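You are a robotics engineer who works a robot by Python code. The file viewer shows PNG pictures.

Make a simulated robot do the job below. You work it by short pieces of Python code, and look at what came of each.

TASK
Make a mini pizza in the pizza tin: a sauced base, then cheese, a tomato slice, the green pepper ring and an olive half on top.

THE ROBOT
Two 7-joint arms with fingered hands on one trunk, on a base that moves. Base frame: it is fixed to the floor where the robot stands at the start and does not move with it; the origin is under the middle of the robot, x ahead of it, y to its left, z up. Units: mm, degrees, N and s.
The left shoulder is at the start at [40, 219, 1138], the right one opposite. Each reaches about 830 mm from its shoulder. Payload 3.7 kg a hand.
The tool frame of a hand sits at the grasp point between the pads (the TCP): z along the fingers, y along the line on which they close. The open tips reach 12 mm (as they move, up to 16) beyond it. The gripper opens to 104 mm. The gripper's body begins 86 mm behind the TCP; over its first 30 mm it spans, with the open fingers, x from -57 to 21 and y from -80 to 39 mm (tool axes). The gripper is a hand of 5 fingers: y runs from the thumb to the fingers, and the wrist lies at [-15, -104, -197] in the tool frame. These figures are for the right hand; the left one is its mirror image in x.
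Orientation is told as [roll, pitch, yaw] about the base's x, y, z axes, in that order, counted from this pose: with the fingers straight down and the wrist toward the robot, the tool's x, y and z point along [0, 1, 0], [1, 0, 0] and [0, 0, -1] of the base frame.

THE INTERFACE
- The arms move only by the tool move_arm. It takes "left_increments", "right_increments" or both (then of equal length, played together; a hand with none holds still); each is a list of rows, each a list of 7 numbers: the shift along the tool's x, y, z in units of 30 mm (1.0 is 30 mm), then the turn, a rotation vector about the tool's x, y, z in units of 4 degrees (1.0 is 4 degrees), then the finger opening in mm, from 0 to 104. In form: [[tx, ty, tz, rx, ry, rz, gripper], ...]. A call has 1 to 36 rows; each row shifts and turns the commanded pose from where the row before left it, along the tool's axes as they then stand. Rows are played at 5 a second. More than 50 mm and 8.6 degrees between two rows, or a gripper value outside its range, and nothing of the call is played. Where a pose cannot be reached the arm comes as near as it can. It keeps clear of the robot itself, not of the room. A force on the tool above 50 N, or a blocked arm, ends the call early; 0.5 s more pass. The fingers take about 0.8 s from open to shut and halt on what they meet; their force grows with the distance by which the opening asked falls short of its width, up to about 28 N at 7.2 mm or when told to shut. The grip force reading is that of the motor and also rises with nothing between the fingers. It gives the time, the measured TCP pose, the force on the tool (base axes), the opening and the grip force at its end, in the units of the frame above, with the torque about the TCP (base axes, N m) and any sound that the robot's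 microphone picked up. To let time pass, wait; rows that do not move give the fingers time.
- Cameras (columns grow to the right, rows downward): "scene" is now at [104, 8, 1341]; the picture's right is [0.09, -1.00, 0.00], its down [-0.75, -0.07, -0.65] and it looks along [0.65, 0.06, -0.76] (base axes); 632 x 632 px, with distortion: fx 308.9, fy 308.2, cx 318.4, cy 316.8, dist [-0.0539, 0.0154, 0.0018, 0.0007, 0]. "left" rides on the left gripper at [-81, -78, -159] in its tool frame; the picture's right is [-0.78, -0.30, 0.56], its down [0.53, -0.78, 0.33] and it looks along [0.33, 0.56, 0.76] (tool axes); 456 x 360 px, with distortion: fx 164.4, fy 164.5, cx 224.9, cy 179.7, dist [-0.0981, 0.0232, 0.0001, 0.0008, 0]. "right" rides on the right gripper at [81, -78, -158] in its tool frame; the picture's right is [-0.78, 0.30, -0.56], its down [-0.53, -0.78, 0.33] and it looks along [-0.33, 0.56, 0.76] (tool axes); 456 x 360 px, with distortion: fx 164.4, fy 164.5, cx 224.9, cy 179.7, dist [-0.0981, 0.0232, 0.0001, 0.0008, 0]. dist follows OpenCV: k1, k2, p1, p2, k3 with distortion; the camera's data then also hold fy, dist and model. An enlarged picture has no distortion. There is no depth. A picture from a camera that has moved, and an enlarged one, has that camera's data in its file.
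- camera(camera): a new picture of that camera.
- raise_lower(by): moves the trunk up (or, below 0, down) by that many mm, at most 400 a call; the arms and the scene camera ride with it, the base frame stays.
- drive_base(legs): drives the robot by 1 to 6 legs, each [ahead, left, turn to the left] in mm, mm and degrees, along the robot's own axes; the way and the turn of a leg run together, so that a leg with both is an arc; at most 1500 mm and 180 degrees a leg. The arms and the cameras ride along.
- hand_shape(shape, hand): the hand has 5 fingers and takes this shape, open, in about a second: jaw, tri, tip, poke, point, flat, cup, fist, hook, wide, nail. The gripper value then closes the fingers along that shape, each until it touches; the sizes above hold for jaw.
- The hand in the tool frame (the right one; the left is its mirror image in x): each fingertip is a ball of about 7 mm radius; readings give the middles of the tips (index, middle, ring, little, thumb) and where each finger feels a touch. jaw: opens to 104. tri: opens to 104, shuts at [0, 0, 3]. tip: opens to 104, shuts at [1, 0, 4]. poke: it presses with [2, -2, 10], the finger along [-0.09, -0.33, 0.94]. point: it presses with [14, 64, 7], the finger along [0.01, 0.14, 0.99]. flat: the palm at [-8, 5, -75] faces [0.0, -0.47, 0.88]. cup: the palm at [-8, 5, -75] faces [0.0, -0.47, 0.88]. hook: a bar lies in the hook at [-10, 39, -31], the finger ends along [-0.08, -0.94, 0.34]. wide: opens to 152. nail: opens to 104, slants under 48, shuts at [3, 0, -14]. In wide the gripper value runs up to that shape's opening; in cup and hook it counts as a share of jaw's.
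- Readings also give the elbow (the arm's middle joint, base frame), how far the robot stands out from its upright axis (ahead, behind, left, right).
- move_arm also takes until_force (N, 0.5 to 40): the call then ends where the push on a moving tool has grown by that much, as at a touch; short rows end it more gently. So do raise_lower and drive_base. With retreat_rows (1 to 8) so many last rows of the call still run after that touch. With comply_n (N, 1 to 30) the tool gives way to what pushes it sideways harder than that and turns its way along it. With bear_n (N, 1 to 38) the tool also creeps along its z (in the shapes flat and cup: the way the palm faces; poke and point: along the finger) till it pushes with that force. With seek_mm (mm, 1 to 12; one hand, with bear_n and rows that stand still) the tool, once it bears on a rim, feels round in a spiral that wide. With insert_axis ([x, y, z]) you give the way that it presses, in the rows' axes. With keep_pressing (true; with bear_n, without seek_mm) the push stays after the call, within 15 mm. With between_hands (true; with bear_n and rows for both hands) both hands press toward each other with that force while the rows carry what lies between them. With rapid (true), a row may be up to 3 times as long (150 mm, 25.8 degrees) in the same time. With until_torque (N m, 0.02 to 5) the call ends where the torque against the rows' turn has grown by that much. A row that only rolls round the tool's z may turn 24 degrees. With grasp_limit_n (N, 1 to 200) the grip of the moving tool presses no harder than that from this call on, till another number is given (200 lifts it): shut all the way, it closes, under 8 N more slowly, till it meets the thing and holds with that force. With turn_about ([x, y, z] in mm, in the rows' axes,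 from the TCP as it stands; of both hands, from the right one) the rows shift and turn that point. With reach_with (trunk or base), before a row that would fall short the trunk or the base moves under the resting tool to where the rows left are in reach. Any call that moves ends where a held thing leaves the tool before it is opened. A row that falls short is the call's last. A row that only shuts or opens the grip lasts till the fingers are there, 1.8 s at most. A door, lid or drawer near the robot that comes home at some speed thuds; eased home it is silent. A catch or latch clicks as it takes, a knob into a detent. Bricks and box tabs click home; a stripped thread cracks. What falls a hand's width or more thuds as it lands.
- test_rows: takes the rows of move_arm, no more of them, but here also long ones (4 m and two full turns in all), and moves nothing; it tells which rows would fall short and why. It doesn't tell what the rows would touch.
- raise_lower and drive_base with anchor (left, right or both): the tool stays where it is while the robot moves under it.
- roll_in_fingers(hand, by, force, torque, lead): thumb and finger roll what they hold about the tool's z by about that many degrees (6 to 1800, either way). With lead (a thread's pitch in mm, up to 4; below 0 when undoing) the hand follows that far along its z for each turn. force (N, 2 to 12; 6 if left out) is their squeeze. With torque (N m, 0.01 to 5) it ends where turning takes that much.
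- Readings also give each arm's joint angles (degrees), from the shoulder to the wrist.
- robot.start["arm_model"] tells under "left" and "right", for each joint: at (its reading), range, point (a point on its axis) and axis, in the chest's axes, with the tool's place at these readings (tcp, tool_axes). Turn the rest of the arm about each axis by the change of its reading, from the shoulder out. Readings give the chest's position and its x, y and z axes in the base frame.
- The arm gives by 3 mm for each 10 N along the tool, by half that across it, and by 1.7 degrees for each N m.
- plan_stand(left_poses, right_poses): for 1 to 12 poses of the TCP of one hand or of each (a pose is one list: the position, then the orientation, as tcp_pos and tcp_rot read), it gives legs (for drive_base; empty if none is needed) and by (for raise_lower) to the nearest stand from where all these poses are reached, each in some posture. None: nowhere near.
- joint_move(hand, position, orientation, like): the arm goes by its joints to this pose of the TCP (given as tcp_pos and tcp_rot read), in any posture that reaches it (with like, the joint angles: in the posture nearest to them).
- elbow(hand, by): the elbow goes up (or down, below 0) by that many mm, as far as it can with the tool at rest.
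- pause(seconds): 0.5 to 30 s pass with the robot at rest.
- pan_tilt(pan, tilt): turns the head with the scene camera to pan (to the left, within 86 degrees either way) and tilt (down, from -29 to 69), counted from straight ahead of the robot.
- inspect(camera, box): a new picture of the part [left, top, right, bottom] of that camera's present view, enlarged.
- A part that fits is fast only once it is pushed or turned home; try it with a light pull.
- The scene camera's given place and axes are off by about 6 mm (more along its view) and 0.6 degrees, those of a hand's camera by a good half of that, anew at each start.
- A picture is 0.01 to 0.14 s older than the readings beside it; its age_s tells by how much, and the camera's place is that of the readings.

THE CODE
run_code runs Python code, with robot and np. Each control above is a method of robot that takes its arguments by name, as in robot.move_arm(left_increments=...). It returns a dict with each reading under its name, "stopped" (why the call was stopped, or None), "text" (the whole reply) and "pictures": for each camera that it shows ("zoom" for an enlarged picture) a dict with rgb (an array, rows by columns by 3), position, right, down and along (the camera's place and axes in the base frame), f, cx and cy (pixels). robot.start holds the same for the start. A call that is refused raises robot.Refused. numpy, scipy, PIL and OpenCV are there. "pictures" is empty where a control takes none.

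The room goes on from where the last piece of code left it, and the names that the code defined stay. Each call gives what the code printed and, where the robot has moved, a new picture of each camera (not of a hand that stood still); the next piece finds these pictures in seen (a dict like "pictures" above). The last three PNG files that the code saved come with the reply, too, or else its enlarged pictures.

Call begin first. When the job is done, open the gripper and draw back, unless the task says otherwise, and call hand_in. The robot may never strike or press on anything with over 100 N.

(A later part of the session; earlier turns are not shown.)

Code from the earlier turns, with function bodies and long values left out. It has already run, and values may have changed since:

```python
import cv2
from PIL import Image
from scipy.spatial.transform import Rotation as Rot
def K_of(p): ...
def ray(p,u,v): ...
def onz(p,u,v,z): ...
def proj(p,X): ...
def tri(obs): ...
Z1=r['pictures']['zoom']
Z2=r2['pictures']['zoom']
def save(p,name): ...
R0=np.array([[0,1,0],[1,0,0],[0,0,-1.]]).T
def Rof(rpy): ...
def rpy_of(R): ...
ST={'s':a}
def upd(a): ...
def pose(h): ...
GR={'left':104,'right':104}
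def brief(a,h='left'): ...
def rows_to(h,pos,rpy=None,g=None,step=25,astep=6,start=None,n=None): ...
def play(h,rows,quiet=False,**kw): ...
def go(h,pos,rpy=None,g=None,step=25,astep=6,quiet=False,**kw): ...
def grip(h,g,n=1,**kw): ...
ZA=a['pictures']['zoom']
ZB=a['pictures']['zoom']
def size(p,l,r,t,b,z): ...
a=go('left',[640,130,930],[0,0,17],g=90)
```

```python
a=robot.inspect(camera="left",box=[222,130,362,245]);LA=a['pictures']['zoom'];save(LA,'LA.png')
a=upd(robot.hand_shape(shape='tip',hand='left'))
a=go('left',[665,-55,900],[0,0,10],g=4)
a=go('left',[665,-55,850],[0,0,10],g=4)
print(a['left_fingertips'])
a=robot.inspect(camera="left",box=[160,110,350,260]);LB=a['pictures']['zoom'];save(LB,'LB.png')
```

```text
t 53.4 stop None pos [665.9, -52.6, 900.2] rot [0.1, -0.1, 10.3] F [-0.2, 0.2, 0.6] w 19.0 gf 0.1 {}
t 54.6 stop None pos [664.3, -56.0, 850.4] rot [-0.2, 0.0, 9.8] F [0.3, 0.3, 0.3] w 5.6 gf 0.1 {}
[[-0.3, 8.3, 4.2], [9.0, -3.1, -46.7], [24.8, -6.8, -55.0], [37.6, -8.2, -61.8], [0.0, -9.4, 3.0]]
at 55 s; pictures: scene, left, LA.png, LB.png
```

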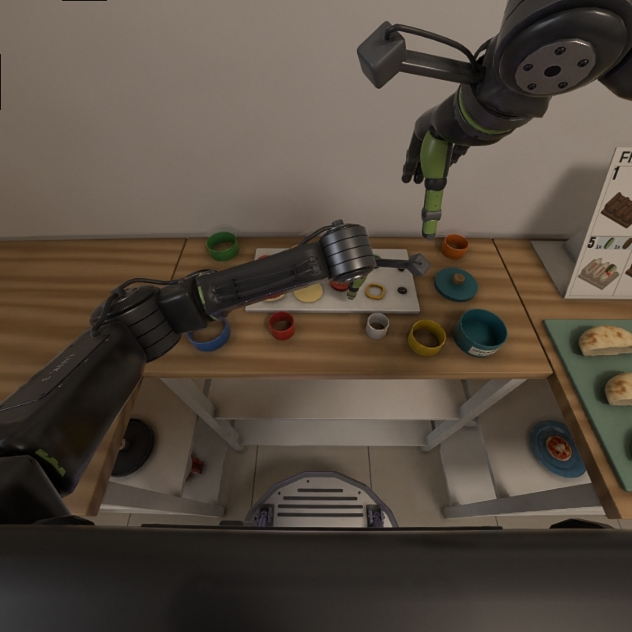

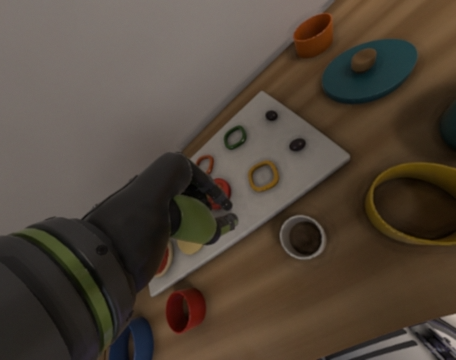

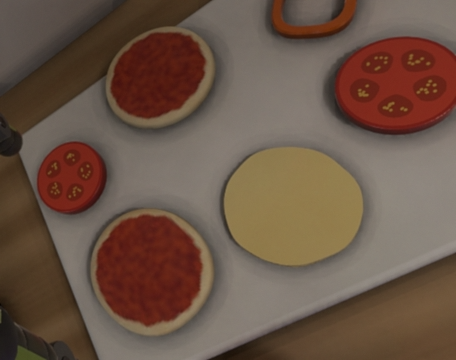

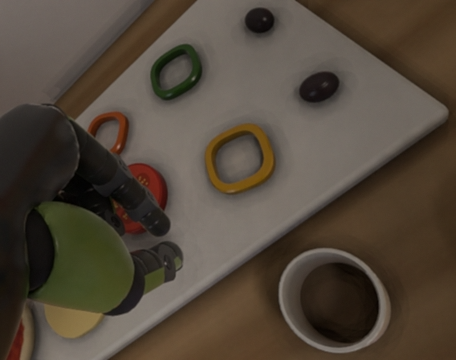

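```python
a=go('left',[665,-55,828],[0,0,10],g=4,step=8,until_force=2)
if not a['stopped']:
    a=go('left',[665,-55,804],[0,0,10],g=4,step=1.5,until_force=1.5)
print(a['text'])
a=robot.inspect(camera="left",box=[160,110,350,260]);LC=a['pictures']['zoom'];save(LC,'LC.png')
a=upd(robot.pause(seconds=0.5));brief(a)
a=go('left',[665,-55,860],[0,0,10],g=4)
```

```text
t 55.9 stop None pos [666.4, -55.0, 829.7] rot [-0.2, 0.0, 9.8] F [0.4, 0.5, -0.2] w 5.8 gf 0.0 {}
t 57.5 stop stopped in row 6 (left hand): the force on the tool changed by as much as was asked; the commanded pose now lies on the row's line, as far along as the tool got pos [664.9, -54.6, 825.2] rot [0.2, 0.2, 10.1] F [-1.0, -0.1, 0.8] w 3.7 gf 0.0 {'left_touch': [[-4.4, 10.8, 12.5], None, None, None, None]}
time: 57.5
left_tcp_pos: [664.9, -54.6, 825.2]
left_tcp_rot: [0.2, 0.2, 10.1]
left_force: [-1.0, -0.1, 0.8]
left_moment: [0.0, -0.03, 0.06]
left_gripper_width: 3.7
left_grip_force: 0.0
left_shape: tip
left_fingertips: [[-0.3, 8.3, 4.2], [9.0, -3.1, -46.7], [24.8, -6.8, -55.0], [37.6, -8.2, -61.8], [0.0, -9.4, 3.0]]
left_touch: [[-4.4, 10.8, 12.5], -, -, -, -]
left_joint angles: [60.1, 7.7, -75.0, 91.2, 25.6, -86.3, 67.9]
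left_elbow: [395.7, 182.1, 984.8]
right_tcp_pos: [628.8, -132.5, 1098.8]
right_tcp_rot: [0.1, 0.1, 16.9]
right_force: [0.9, 0.1, 0.4]
right_moment: [0.0, -0.04, 0.01]
right_gripper_width: 104.0
right_grip_force: 0.0
right_shape: jaw
right_fingertips: [[5.7, 57.6, 2.8], [-11.2, 58.9, 3.6], [-28.5, 59.1, 0.0], [-43.8, 56.6, -18.7], [0.6, -59.3, 2.1]]
right_joint angles: [124.1, 42.3, -97.2, 118.0, 83.8, -83.0, 76.2]
right_elbow: [521.4, -469.0, 1272.2]
left joints allow a turn about the tool's z of: [130.0, -80.0]
trunk travel left (down, up): [-374.0, 97.0]
robot x, y, heading: [166.8, -141.4, 16.8]
stands out: [548.0, 360.0, 303.0, 485.0]
chest position: [167.5, -141.1, 1137.6]
chest axes: [[0.956, 0.2933, -0.0019], [-0.2933, 0.956, 0.001], [0.0021, -0.0004, 1.0]]
head pan, tilt: [0.1, 55.1]
stopped in row 6 (left hand): the force on the tool changed by as much as was asked; the commanded pose now lies on the row's line, as far along as the tool got
t 58.0 stop None pos [664.9, -54.6, 825.2] rot [0.2, 0.2, 10.1] F [-0.3, -0.4, 2.3] w 3.3 gf 0.0 {'left_mean force': [-0.69, 0.37, 1.68], 'left_touch': [[-3.9, 11.6, 12.6], None, None, None, None], 'right_mean force': [0.51, -0.05, -0.36]}
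t 58.9 stop None pos [665.7, -55.1, 857.4] rot [0.2, 0.2, 10.1] F [-0.6, -0.2, -0.4] w 3.6 gf 0.0 {}
at 59 s; pictures: scene, left, LC.png
```

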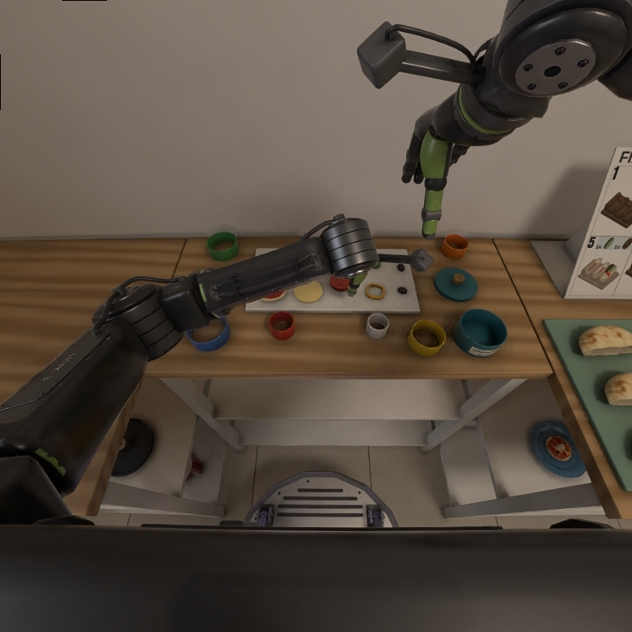

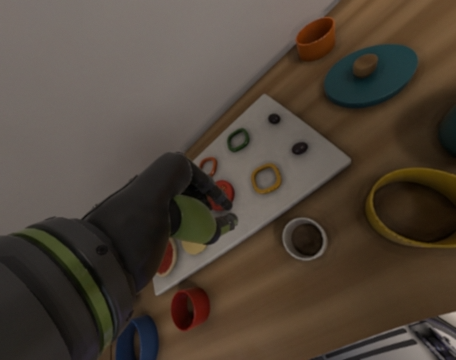

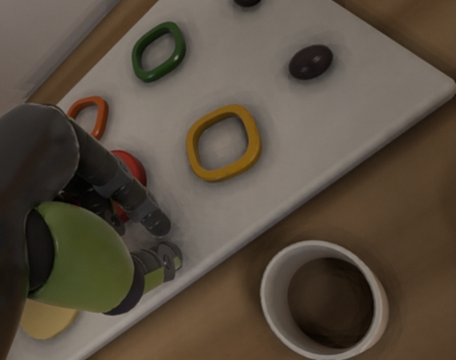

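```python
ZBD=812.7
def ell(p,mask,z):
    cs,_=cv2.findContours(mask.astype(np.uint8),cv2.RETR_EXTERNAL,cv2.CHAIN_APPROX_NONE)
    c=max(cs,key=cv2.contourArea)[:,0,:]
    return circ(p,c,z)
def circ(p,c,z):
    W=np.array([onz(p,u,v,z) for u,v in c])[:,:2]
    A=np.c_[2*W,np.ones(len(W))];s=np.linalg.lstsq(A,(W**2).sum(1),rcond=None)[0]
    r=np.sqrt(s[2]+s[0]**2+s[1]**2)
    return s[:2],round(2*r,1),round(float(np.std(np.linalg.norm(W-s[:2],axis=1))),2)
print('LA base1',circ(LA,[(90,270),(213,270),(148,208),(153,335),(107,226),(197,230),(198,313),(108,316)],817))
print('ZA base1',circ(ZA,[(98,348),(291,342),(200,269),(185,422)],817))
print('LA cheese',circ(LA,[(224,205),(363,205),(290,146),(293,265)],815.5))
print('ZA cheese',circ(ZA,[(328,360),(499,358),(418,291),(410,424)],815.5))
print('LA tom1',circ(LA,[(37,182),(103,170),(76,142),(65,212)],820))
print('ZA tom1',circ(ZA,[(98,188),(227,184),(167,142),(157,232)],820))
print('LA tom2',onz(LA,398,82,820),onz(ZB,130,340,820))
print('green',onz(LB,176,70,818),onz(LC,159,50,818),onz(ZB,315,220,818),tri([(LB,176,70),(LC,159,50),(ZB,315,220)]))
print('ol2',onz(LB,320,86,817),onz(LC,311,62,817),onz(ZB,494,397,817),tri([(LB,320,86),(ZB,494,397)]))
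print('ol1',onz(LB,260,20,817),onz(ZB,487,259,817))
print('cFR',onz(LB,448,113,ZBD),onz(ZB,598,517,ZBD))
print('cBL',onz(LA,22,134,ZBD),onz(ZA,105,101,ZBD))
a=go('left',[665,-55,900],[0,0,10],g=4)
a=upd(robot.hand_shape(shape='tri',hand='left'))
a=go('left',[600,330,900],[0,0,17],g=90)
a=robot.inspect(camera="left",box=[200,130,340,240]);LT=a['pictures']['zoom'];save(LT,'LT.png')
a=robot.inspect(camera="scene",box=[150,240,255,345]);ZT=a['pictures']['zoom'];save(ZT,'ZT.png')
```

```text
LA base1 (array([644. , 117.7]), np.float64(70.9), 0.17)
ZA base1 (array([642.6, 111.4]), np.float64(71.4), 0.59)
LA cheese (array([664.3,  39.4]), np.float64(61.8), 0.12)
ZA cheese (array([661.6,  33.7]), np.float64(62.4), 0.1)
LA tom1 (array([711.6, 158.6]), np.float64(49.0), 0.2)
ZA tom1 (array([710.2, 151.8]), np.float64(49.1), 0.35)
LA tom2 [710.  -21.4 820. ] [706.1 -28.7 820. ]
green [791.9 -75.3 818. ] [788.9 -77.2 818. ] [789.4 -81.8 818. ] (array([775.8, -82. , 831.6]), [2.129855237518189, 1.6547626921360445, 0.6055236857841052])
ol2 [ 725.2 -154.9  817. ] [ 723.1 -154.8  817. ] [ 721.2 -161.8  817. ] (array([ 728.5, -158.8,  810.1]), [3.7924051372725094, 3.79240513727252])
ol1 [ 792.6 -141.   817. ] [ 789.4 -149.2  817. ]
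cFR [ 683.9 -197.1  812.7] [ 681.3 -204.9  812.7]
cBL [759.7 197.2 812.7] [754.4 196.5 812.7]
t 59.7 stop None pos [664.8, -55.4, 902.0] rot [-0.2, -0.3, 10.1] F [-1.1, -0.5, 0.5] w 3.6 gf 0.1 {}
t 65.0 stop None pos [601.2, 330.3, 898.9] rot [-0.1, 0.1, 16.6] F [-0.3, 0.6, 0.0] w 89.0 gf 0.1 {}
at 65 s; pictures: scene, left, LT.png, ZT.png
```

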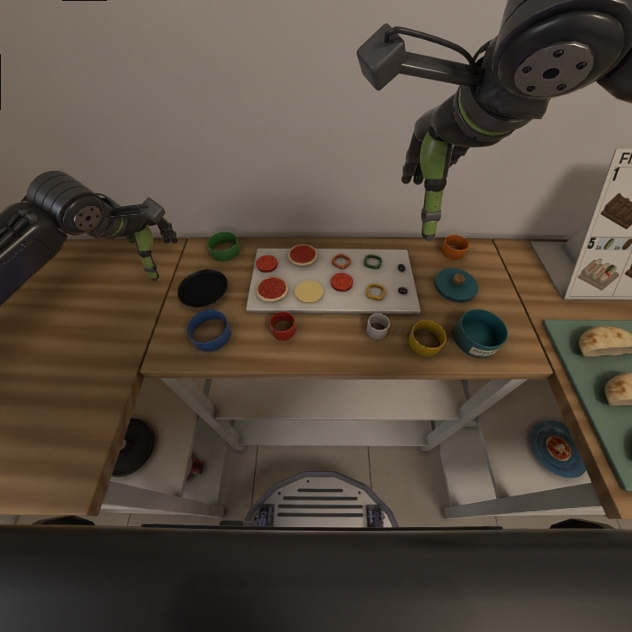

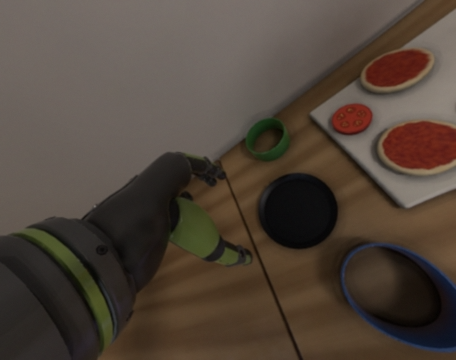

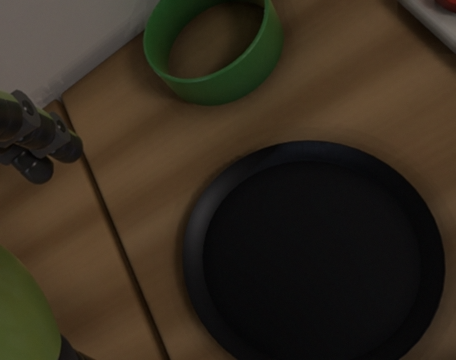

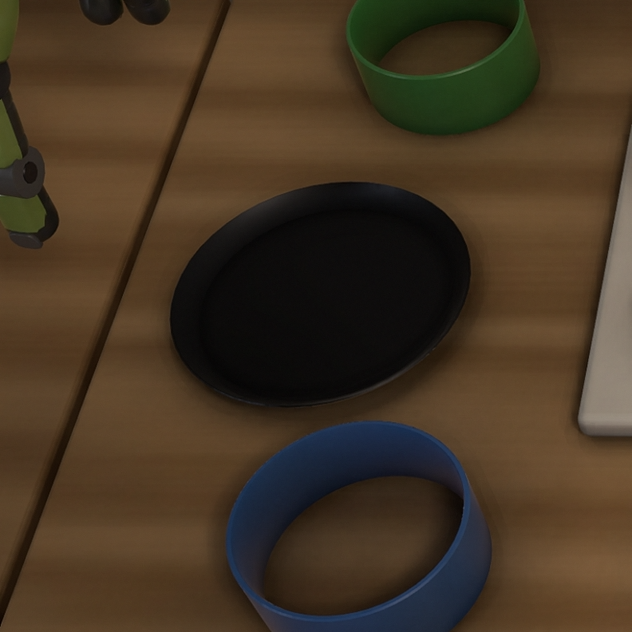

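```python
def tips(h='left',a=None):
    a=a or ST['s'];p=np.array(a[h+'_tcp_pos']);R=Rof(a[h+'_tcp_rot'])
    return np.array([p+R@np.array(t) for t in a[h+'_fingertips']])
def bright(img,g=0.55): return (255*(img/255.)**g).astype(np.uint8)
def overlay(p,pts,name,scale=2,g=0.7,rad=None):
    im=cv2.resize(bright(p['rgb'],g),None,fx=scale,fy=scale,interpolation=cv2.INTER_CUBIC)
    if len(pts):
      for X,q in zip(pts,proj(p,pts)):
        c=tuple(int(round((x+.5)*scale-.5)) for x in q)
        cv2.circle(im,c,2,(0,255,255),-1)
        if rad:
            d=(np.array(X)-p['position'])@p['along'];cv2.circle(im,c,int(rad*p['f']/d*scale),(0,255,255),1)
    Image.fromarray(im).save(name)
for z in (806,810,814,818):
    print(z,'LT',circ(LT,[(183,255),(444,262),(305,141),(222,170),(400,172),(205,328),(420,336)],z),'ZT',circ(ZT,[(170,320),(471,265),(350,182),(280,406),(230,219),(440,210),(420,358),(200,381)],z))
a=robot.inspect(camera="left",box=[170,140,350,282]);LT2=a['pictures']['zoom']
overlay(LT2,tips()[[0,1,4]],'o1.png',g=0.5,rad=7)
a=robot.inspect(camera="scene",box=[125,205,245,325]);ZT2=a['pictures']['zoom']
overlay(ZT2,tips()[[0,1,4]],'o2.png',g=0.5,rad=7,scale=1.5)
```

```text
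806 LT (array([609.3, 272.6]), np.float64(112.7), 0.41) ZT (array([608.7, 267.7]), np.float64(111.8), 0.39)
810 LT (array([608.4, 272. ]), np.float64(110.9), 0.41) ZT (array([606. , 264.8]), np.float64(111.0), 0.39)
814 LT (array([607.4, 271.3]), np.float64(109.1), 0.4) ZT (array([603.4, 261.9]), np.float64(110.1), 0.39)
818 LT (array([606.5, 270.6]), np.float64(107.3), 0.39) ZT (array([600.7, 259.1]), np.float64(109.3), 0.38)
at 65 s; pictures: o1.png, o2.png
```

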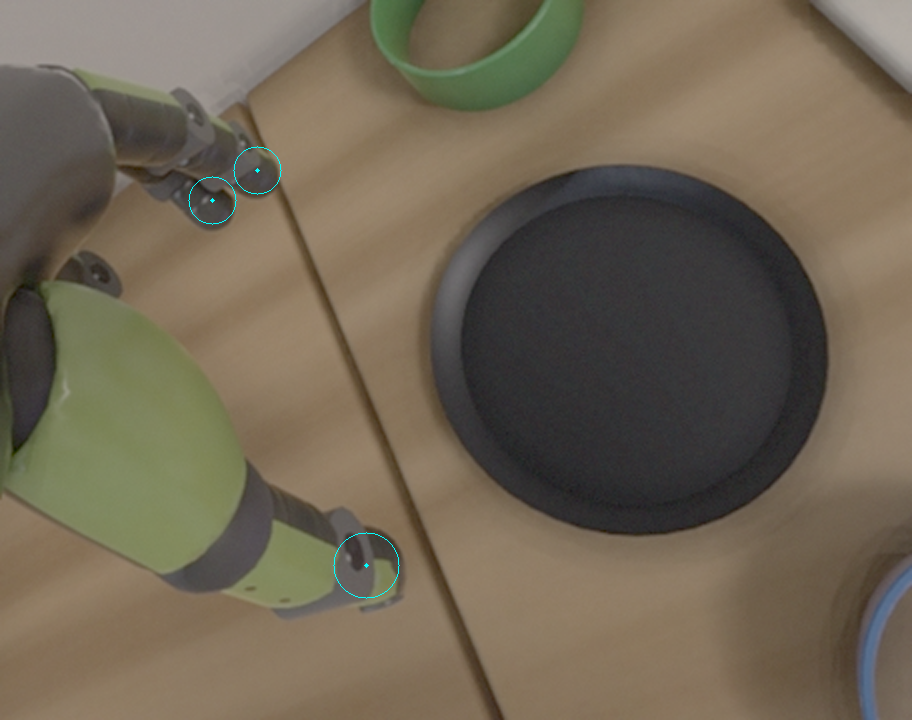

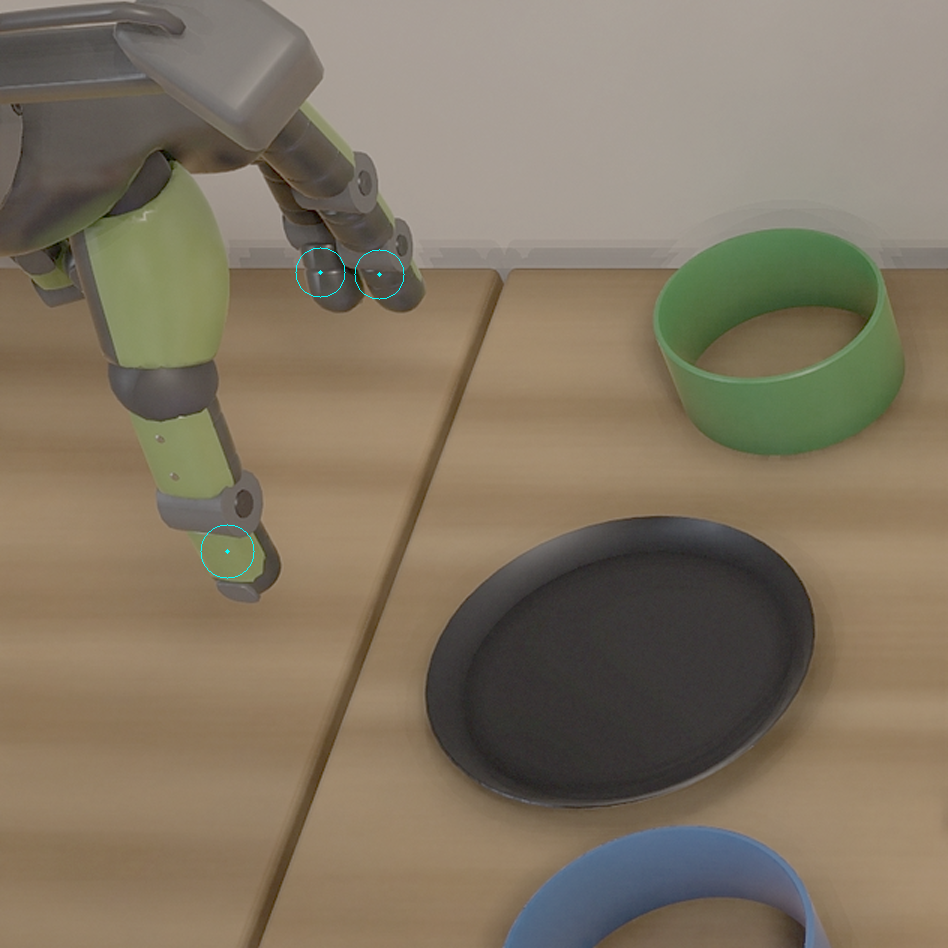

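```python
def ring(c,r,z,n=24): return np.array([[c[0]+r*np.cos(t),c[1]+r*np.sin(t),z] for t in np.linspace(0,2*np.pi,n,endpoint=False)])
def lookL(name,box=(150,130,330,272),pts=None,g=0.6):
    a=robot.inspect(camera="left",box=list(box));p=a['pictures']['zoom']
    overlay(p,pts if pts is not None else [],name,g=g);return p
def px(u,v,scale=2): return ((u+.5)/scale-.5,(v+.5)/scale-.5)
print(circ(LT2,[px(*q) for q in [(431,335),(828,360),(620,164),(640,534),(490,215),(775,230),(775,480),(485,465)]],811))
print(circ(LT2,[px(*q) for q in [(462,335),(791,355),(625,195),(630,503)]],804.5))
a=go('left',[644,117.7,890],[0,0,0],g=85)
a=go('left',[644,117.7,850],[0,0,0],g=85,step=12)
print(a['left_fingertips'])
L1=lookL('o1.png',pts=ring((644,117.7),35.5,817))
```

```text
(array([608.1, 271.3]), np.float64(109.5), 0.37)
(array([608.1, 271.5]), np.float64(93.6), 0.1)
t 67.9 stop None pos [644.0, 117.8, 890.6] rot [0.0, -0.3, 0.4] F [0.6, 0.7, 0.5] w 84.2 gf 0.1 {}
t 69.1 stop None pos [645.0, 117.0, 850.7] rot [0.0, 0.0, -0.3] F [0.1, -0.5, -0.7] w 84.2 gf 0.1 {}
[[-7.9, 50.4, 4.3], [8.8, 49.7, 4.9], [25.0, -7.6, -56.2], [36.3, -8.0, -62.7], [-0.3, -49.9, 3.0]]
at 69 s; pictures: scene, left, o1.png
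```

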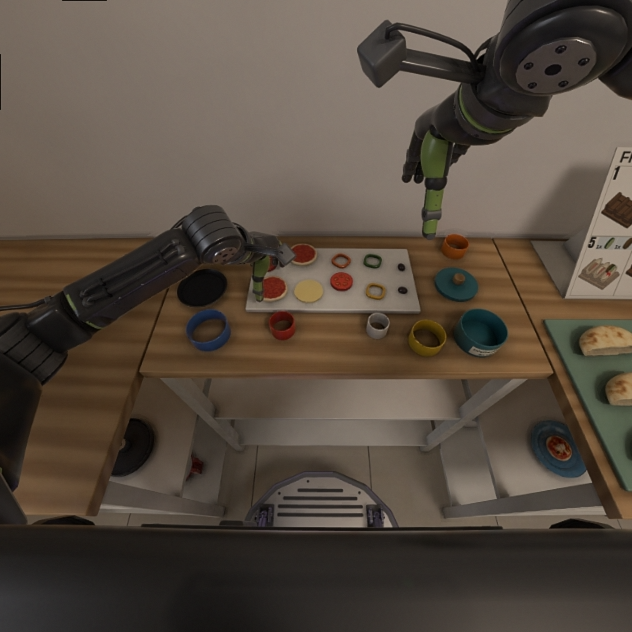

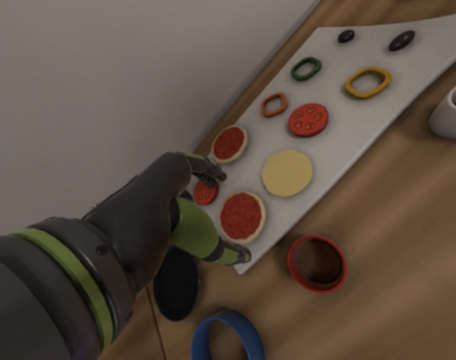

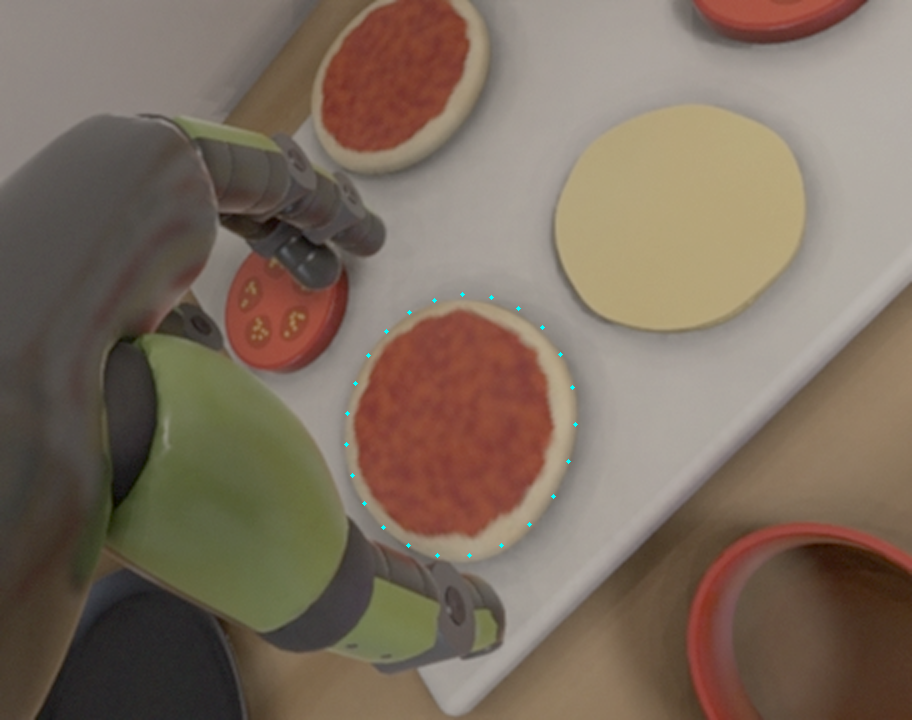

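```python
a=go('left',[643.3,117.3,833],[0,0,0],g=85,step=6,until_force=2)
if not a['stopped']:
    a=go('left',[643.3,117.3,821],[0,0,0],g=85,step=1.2,until_force=1.5)
print(tips())
L1=lookL('o1.png')
```

```text
t 70.2 stop None pos [641.9, 117.6, 831.4] rot [0.1, 0.0, 0.2] F [-0.2, 0.1, 0.5] w 84.2 gf 0.1 {}
t 72.5 stop stopped in row 9 (left hand): the force on the tool changed by as much as was asked; the commanded pose now lies on the row's line, as far along as the tool got pos [644.8, 117.2, 823.5] rot [0.2, -0.1, 0.2] F [-0.4, 0.5, 0.6] w 83.9 gf 0.1 {'left_touch': [None, [13.1, 50.1, 11.9], None, None, None]}
[[695.2 109.5 819.3]
 [695.2 125.3 820.2]
 [637.  142.  879.8]
 [636.6 153.3 886.3]
 [594.9 116.7 820.4]]
at 72 s; pictures: scene, left, o1.png
```

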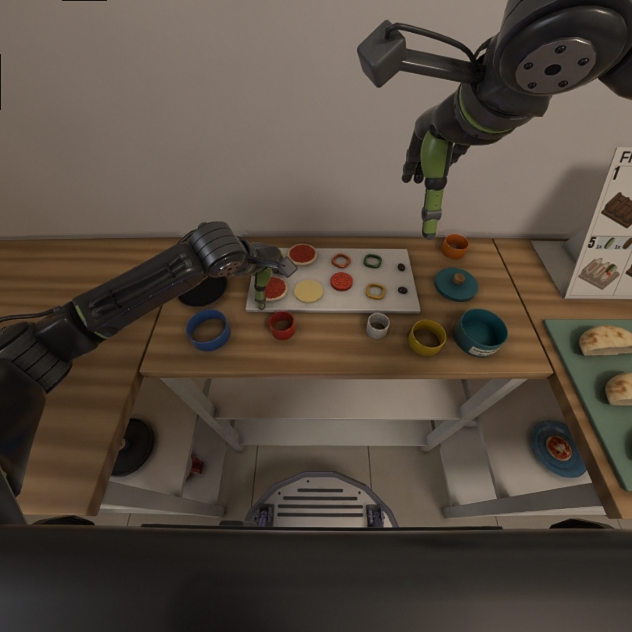

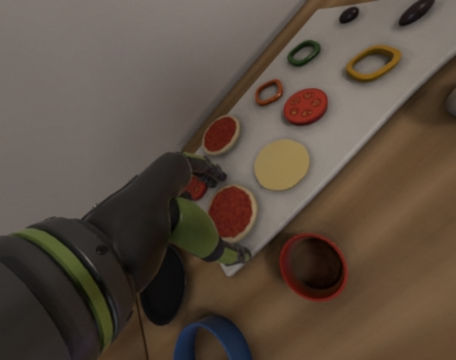

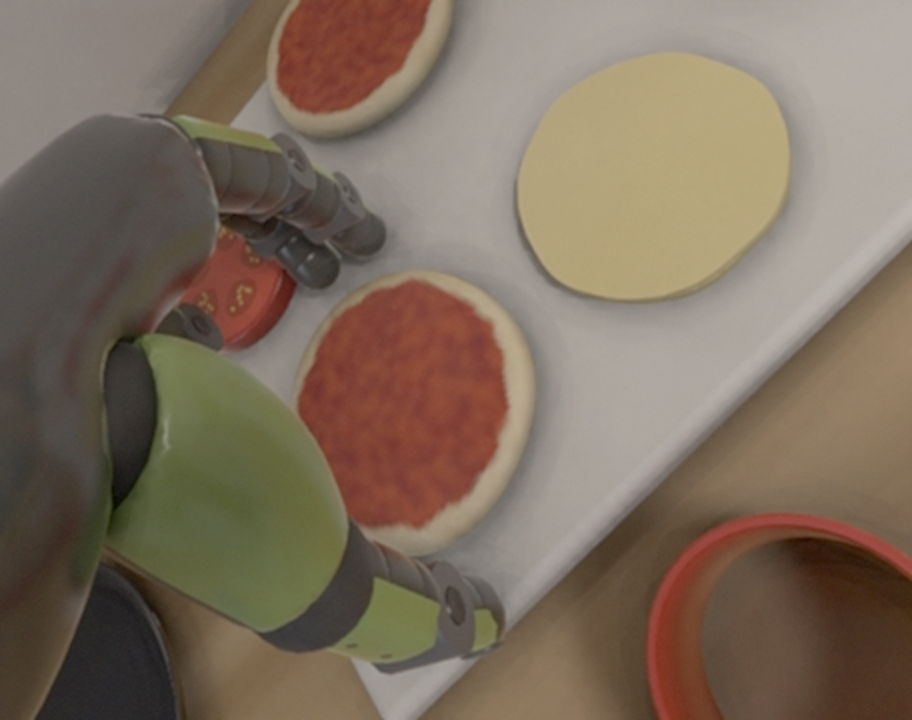

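```python
a=grip('left',74,grasp_limit_n=5)
a=grip('left',55,n=2,grasp_limit_n=5)
print(a['left_fingertips'])
p,R=pose('left')
a=go('left',p+[0,0,16],step=4)
print(a['left_fingertips'])
L1=lookL('o1.png')
a=robot.inspect(camera="scene",box=[225,245,330,350]);overlay(a['pictures']['zoom'],[],'o2.png',scale=1)
```

```text
t 73.4 stop None pos [644.8, 117.2, 823.5] rot [0.2, -0.1, 0.2] F [0.5, 0.0, 1.4] w 72.6 gf 0.0 {'left_mean force': [0.19, 0.12, 0.18], 'left_touch': [None, [12.1, 43.8, 11.9], None, None, None], 'right_mean force': [0.06, -0.02, 0.03]}
t 74.5 stop None pos [644.7, 117.2, 823.6] rot [0.2, -0.1, 0.2] F [0.6, -0.1, 1.6] w 64.1 gf 5.1 {'left_mean force': [-0.03, 0.06, 0.47], 'left_touch': [[-8.2, 33.5, 4.9], [8.5, 34.6, 6.7], None, None, [-0.2, -35.0, 5.2]], 'right_mean force': [0.16, 0.27, -0.07]}
[[-9.0, 38.9, 4.0], [9.2, 38.4, 4.5], [25.0, -7.6, -58.6], [36.1, -7.8, -65.4], [0.6, -40.9, 2.4]]
t 75.8 stop None pos [644.1, 117.7, 839.3] rot [0.2, -0.1, 0.2] F [0.2, 1.0, -0.3] w 63.7 gf 5.2 {'left_touch': [[-8.5, 34.0, 5.0], [6.8, 34.0, 4.4], None, None, [-0.1, -33.3, 5.4]]}
[[-9.0, 38.9, 4.0], [9.2, 38.4, 4.5], [25.6, -5.8, -64.0], [36.0, -5.3, -69.1], [0.6, -40.9, 2.4]]
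at 76 s; pictures: scene, left, o1.png, o2.png
```

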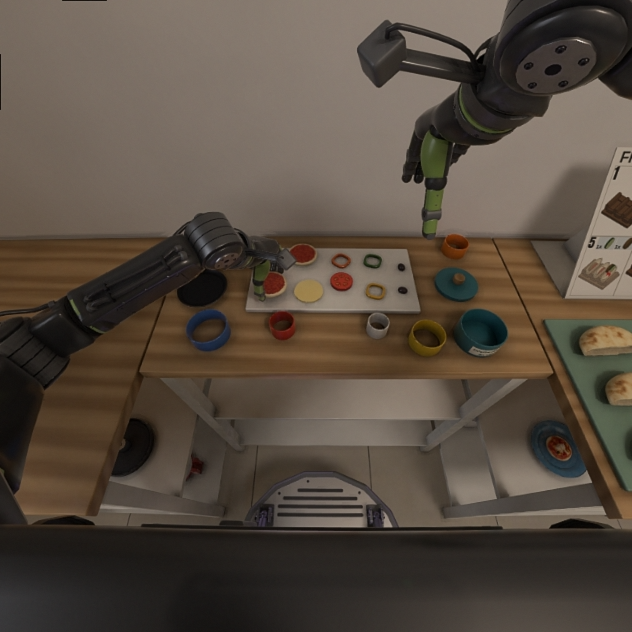

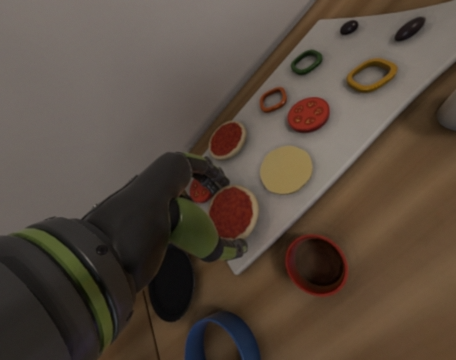

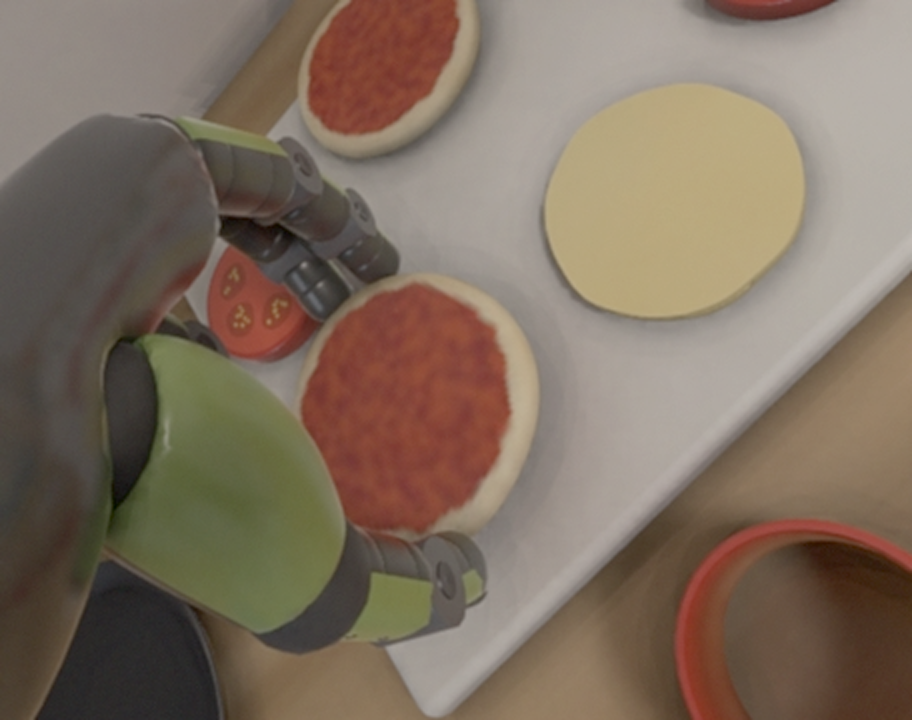

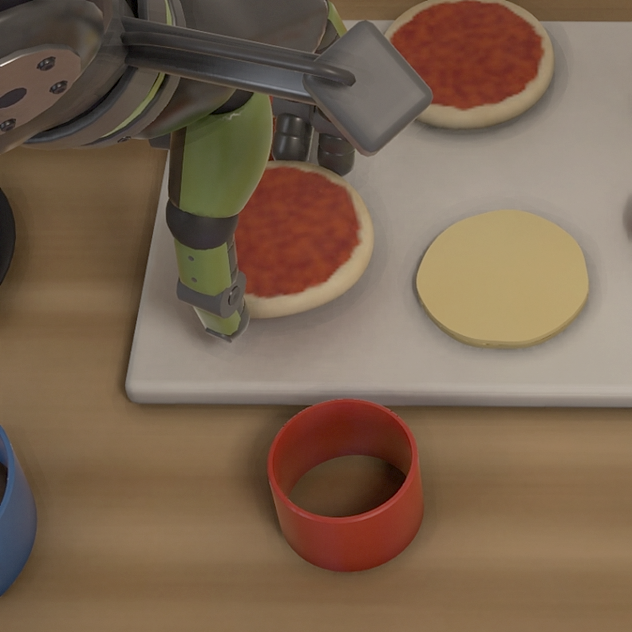

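```python
a=go('left',[644,117.7,862],step=8)
a=go('left',[608.5,271.5,862],[0,0,0],step=14)
a=go('left',[608.5,271.5,832],[0,0,0],step=6,until_force=2)
L1=lookL('o1.png',pts=ring((608.1,271.4),54.8,811))
a=robot.inspect(camera="scene",box=[150,235,255,340]);overlay(a['pictures']['zoom'],[],'o2.png',scale=1)
```

```text
t 76.6 stop None pos [645.2, 117.0, 861.7] rot [0.0, 0.1, -0.3] F [0.4, -0.6, -0.2] w 63.7 gf 4.8 {'left_touch': [[-8.3, 33.6, 5.1], [7.3, 33.9, 5.5], None, None, [0.3, -34.8, 4.9]]}
t 79.8 stop None pos [607.0, 271.7, 862.4] rot [0.0, 0.3, 0.1] F [-0.1, -0.2, -0.5] w 63.7 gf 4.5 {'left_touch': [[-9.2, 33.5, 4.5], [5.9, 34.1, 5.0], None, None, [0.0, -35.1, 4.6]]}
t 81.4 stop None pos [608.7, 271.9, 832.0] rot [0.0, -0.2, 0.2] F [0.3, -0.4, -0.4] w 63.7 gf 5.3 {'left_touch': [[-8.1, 34.1, 4.9], [7.1, 34.4, 4.0], None, None, [0.1, -35.9, 4.9]]}
at 81 s; pictures: scene, left, o1.png, o2.png
```

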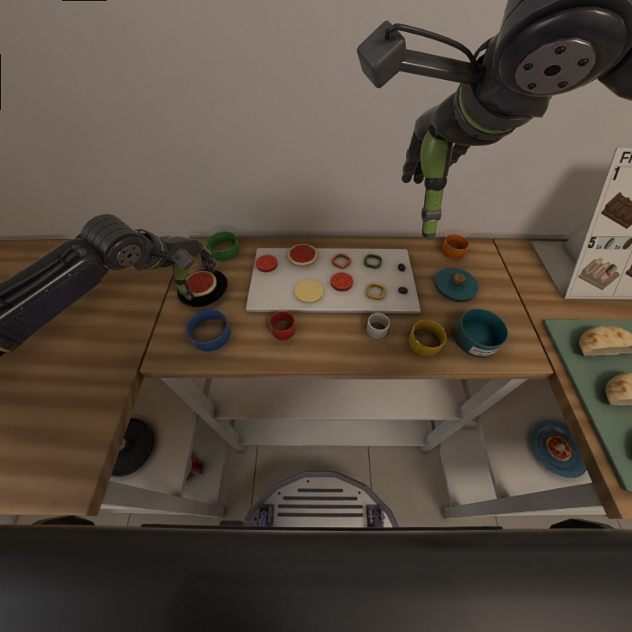

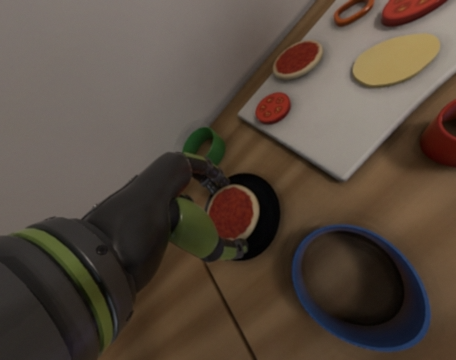

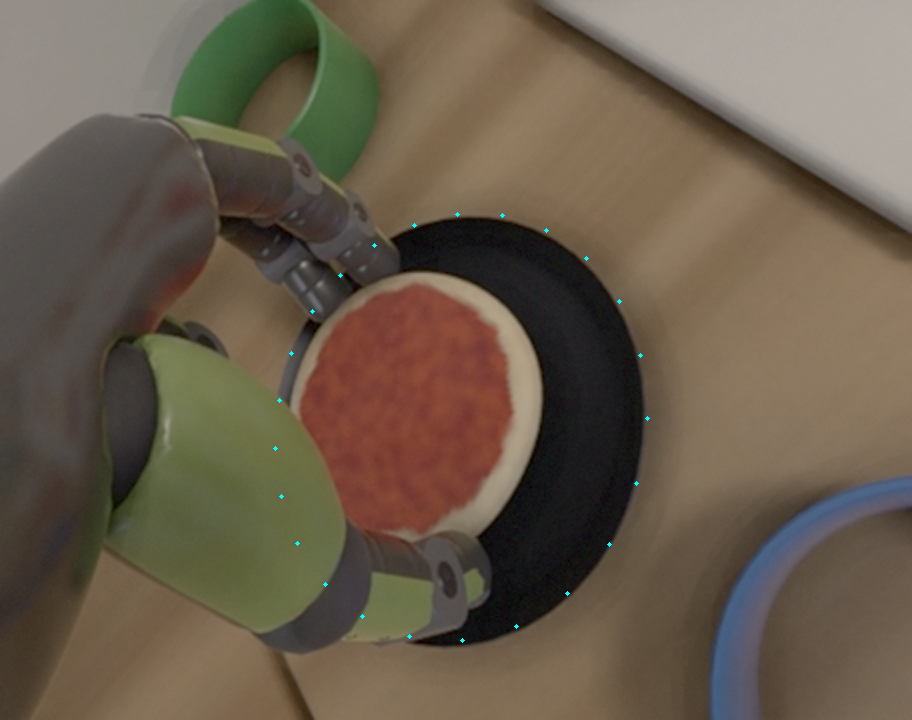

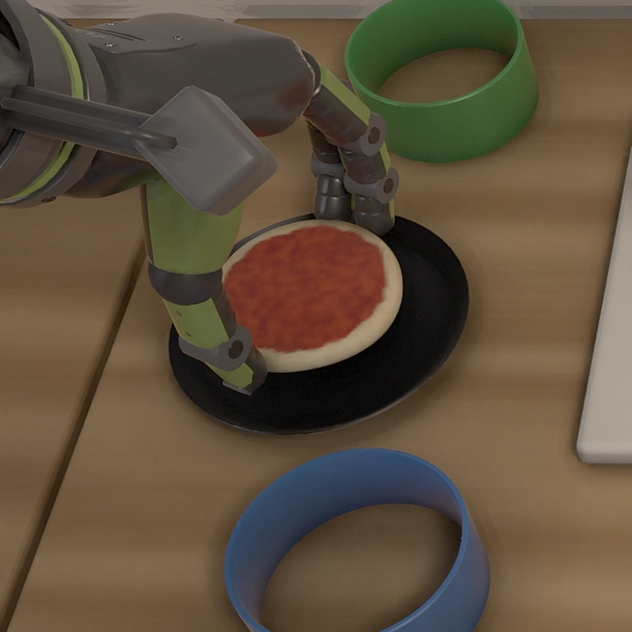

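```python
a=go('left',[607.5,272,808],[0,0,0],step=1.2,until_force=1.5)
L1=lookL('o1.png',pts=ring((608.1,271.4),54.8,811))
a=robot.inspect(camera="scene",box=[150,235,255,340]);overlay(a['pictures']['zoom'],[],'o2.png',scale=1)
```

```text
t 85.3 stop stopped in row 17 (left hand): the force on the tool changed by as much as was asked; the commanded pose now lies on the row's line, as far along as the tool got pos [607.1, 272.1, 815.5] rot [0.0, -0.2, 0.2] F [-0.1, -1.1, 0.8] w 63.7 gf 4.9 {'left_touch': [[-9.2, 33.3, 4.8], [7.0, 34.3, 5.0], None, None, [0.7, -35.4, 5.3]]}
at 85 s; pictures: scene, left, o1.png, o2.png
```

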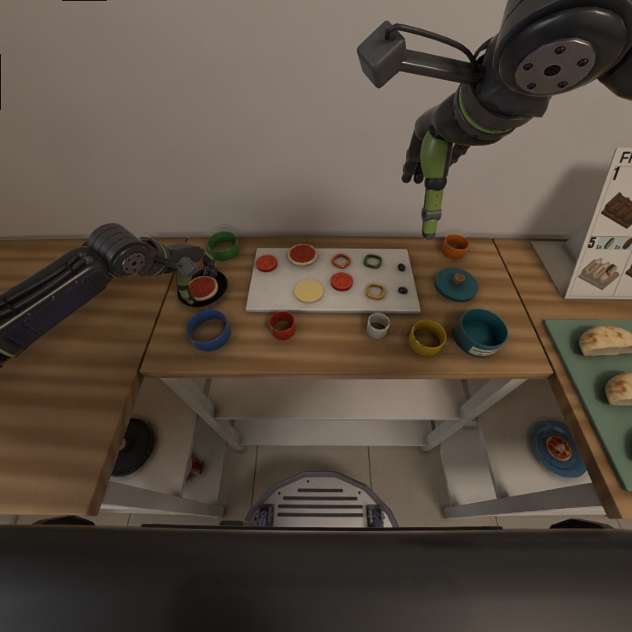

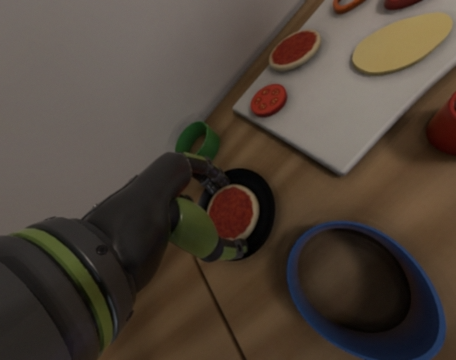

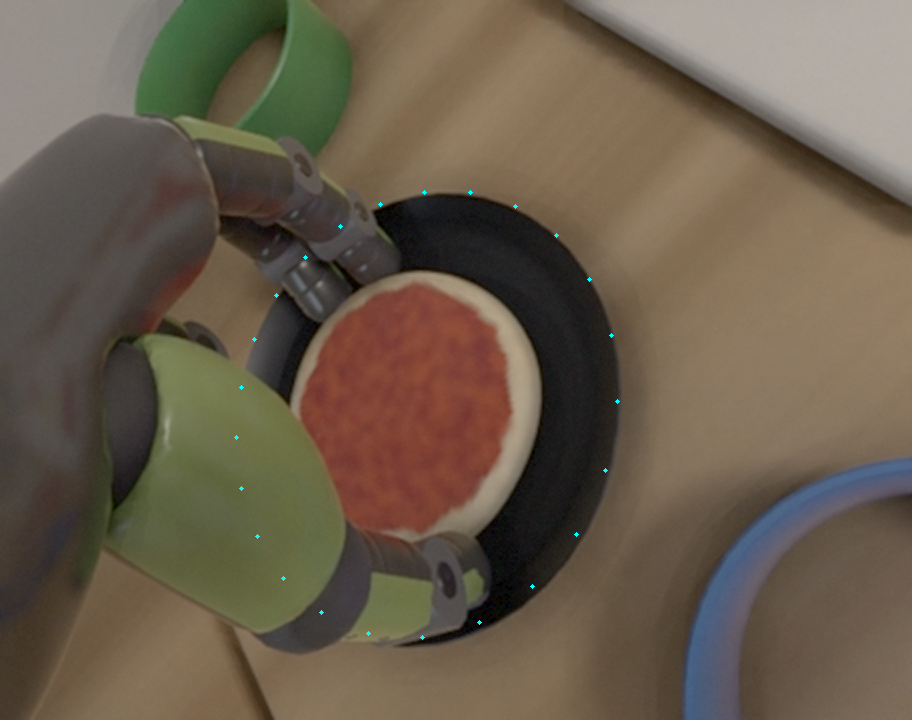

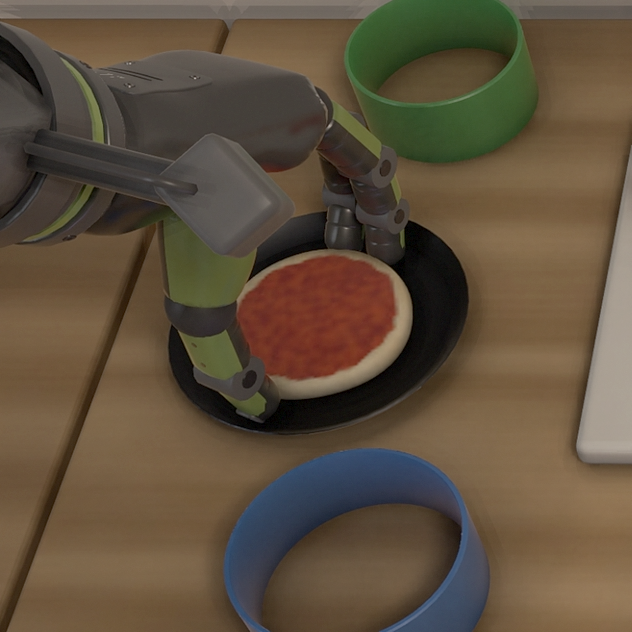

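```python
a=grip('left',68);a=grip('left',73)
print(a['left_fingertips'])
p,R=pose('left')
a=go('left',p+[0,0,8],g=76,step=2)
a=go('left',p+[0,0,50],g=80,step=10)
L1=lookL('o1.png',pts=ring((608.1,271.4),54.8,811))
a=robot.inspect(camera="scene",box=[150,235,255,340]);overlay(a['pictures']['zoom'],[],'o2.png',scale=1)
```

```text
t 85.9 stop None pos [607.3, 271.7, 815.5] rot [0.0, -0.2, 0.2] F [0.6, 0.3, 0.5] w 66.9 gf 0.1 {'left_mean force': [0.44, -0.11, 0.61], 'left_touch': [None, None, None, None, [-1.9, -44.2, 8.2]], 'right_mean force': [0.1, -0.11, 0.31]}
t 86.8 stop None pos [607.2, 271.4, 816.7] rot [0.0, -0.3, 0.2] F [-0.1, 0.0, 2.5] w 70.8 gf 0.0 {'left_mean force': [0.56, -0.23, 1.47], 'left_touch': [[-12.7, 45.0, 11.1], [12.7, 47.5, 6.9], None, None, [-3.8, -47.7, 11.0]], 'right_mean force': [-0.24, -0.08, -0.05]}
[[-9.5, 41.7, 3.8], [9.2, 42.5, 3.5], [25.3, -5.0, -63.6], [36.0, -5.3, -69.1], [0.0, -42.8, 3.0]]
t 88.3 stop None pos [607.8, 272.3, 825.1] rot [0.0, -0.1, 0.2] F [-1.3, -0.5, 0.1] w 77.2 gf 0.1 {'left_touch': [None, None, None, None, [-4.0, -47.9, 12.4]]}
t 89.7 stop None pos [606.8, 270.8, 866.0] rot [0.1, -0.3, 0.2] F [0.3, 0.0, -0.7] w 81.2 gf 0.1 {}
at 90 s; pictures: scene, left, o1.png, o2.png
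```

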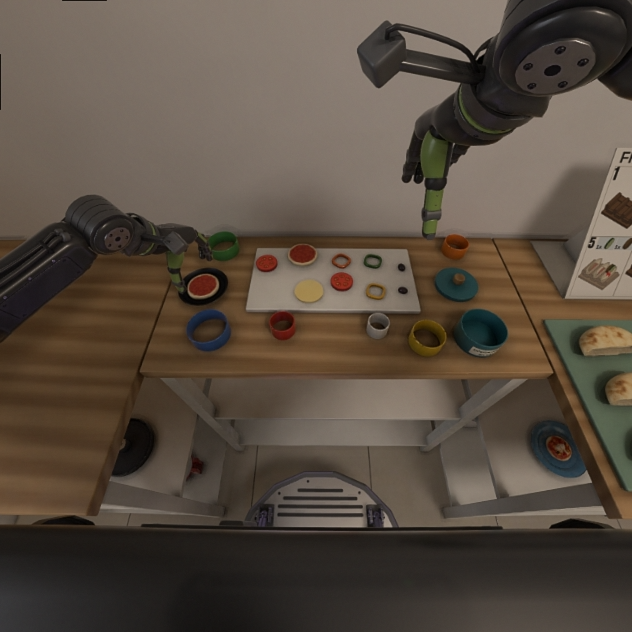

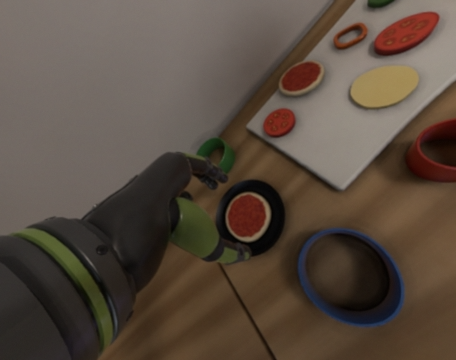

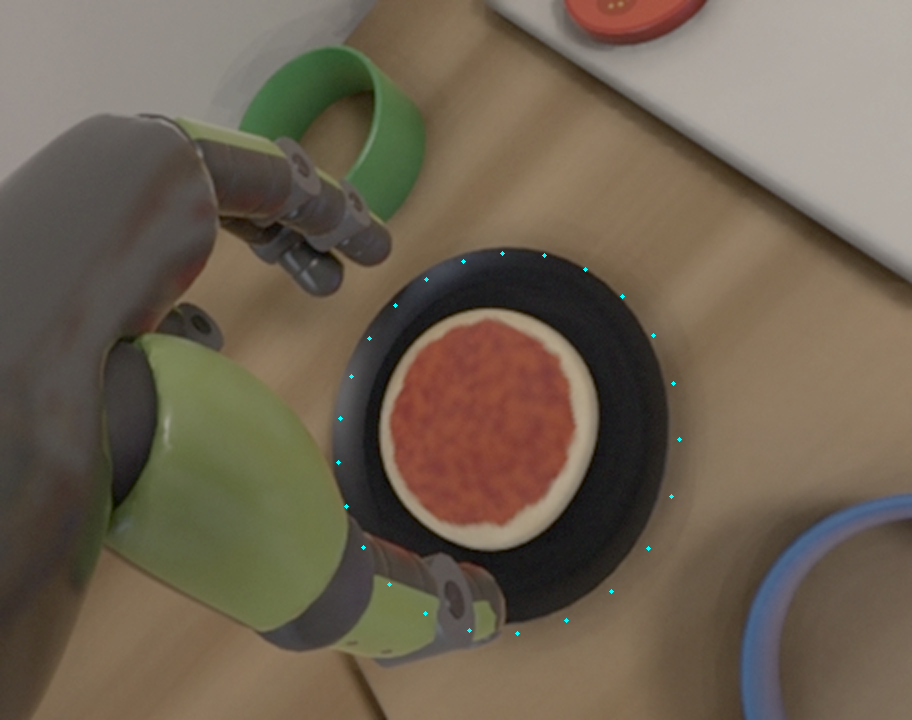

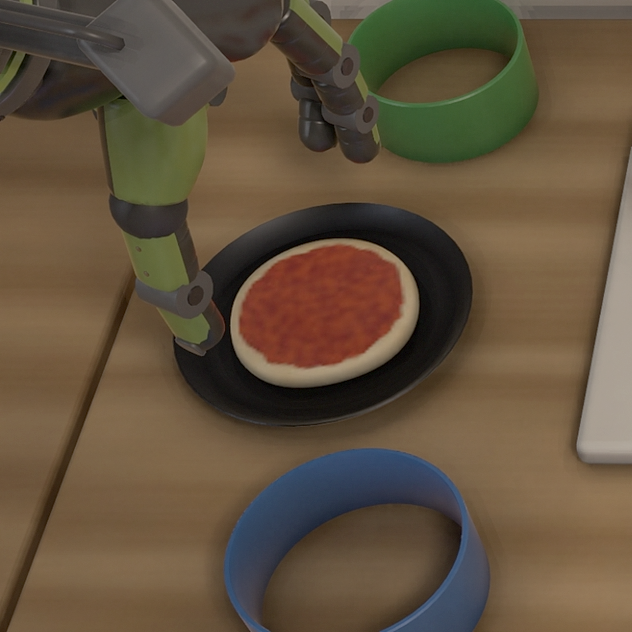

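```python
print('tin',circ(L1,[px(*q) for q in [(332,440),(668,420),(510,247),(520,622),(382,305),(620,295),(615,570)]],811))
print('base',circ(L1,[px(*q) for q in [(379,425),(598,418),(490,308),(488,550),(412,340),(570,345),(565,505),(410,510)]],809))
def cheese_mask(p):
    hsv=cv2.cvtColor(p['rgb'],cv2.COLOR_RGB2HSV)
    return (hsv[...,0]>16)&(hsv[...,0]<32)&(hsv[...,1]>75)&(hsv[...,2]>100)
a=go('left',[663.5,39,870],[0,0,17],g=76,step=22)
a=go('left',[663.5,39,850],[0,0,17],g=76,step=10)
L2=lookL('o1.png',pts=ring((664.3,39.4),31,815.5))
print(ell(L2,cv2.morphologyEx(cheese_mask(L2).astype(np.uint8),cv2.MORPH_OPEN,np.ones((5,5))),815))
```

```text
tin (array([611.2, 272.9]), np.float64(110.2), 0.26)
base (array([612. , 273.8]), np.float64(72.0), 0.74)
t 92.8 stop None pos [662.6, 40.3, 870.3] rot [-0.1, 0.6, 16.9] F [-1.0, -0.1, 0.1] w 78.3 gf 0.1 {}
t 93.8 stop None pos [664.1, 37.7, 850.1] rot [-0.1, -0.4, 16.9] F [0.7, 0.6, 0.1] w 78.3 gf 0.0 {}
(array([665.1,  37.8]), np.float64(59.5), 2.24)
at 94 s; pictures: scene, left, o1.png
```

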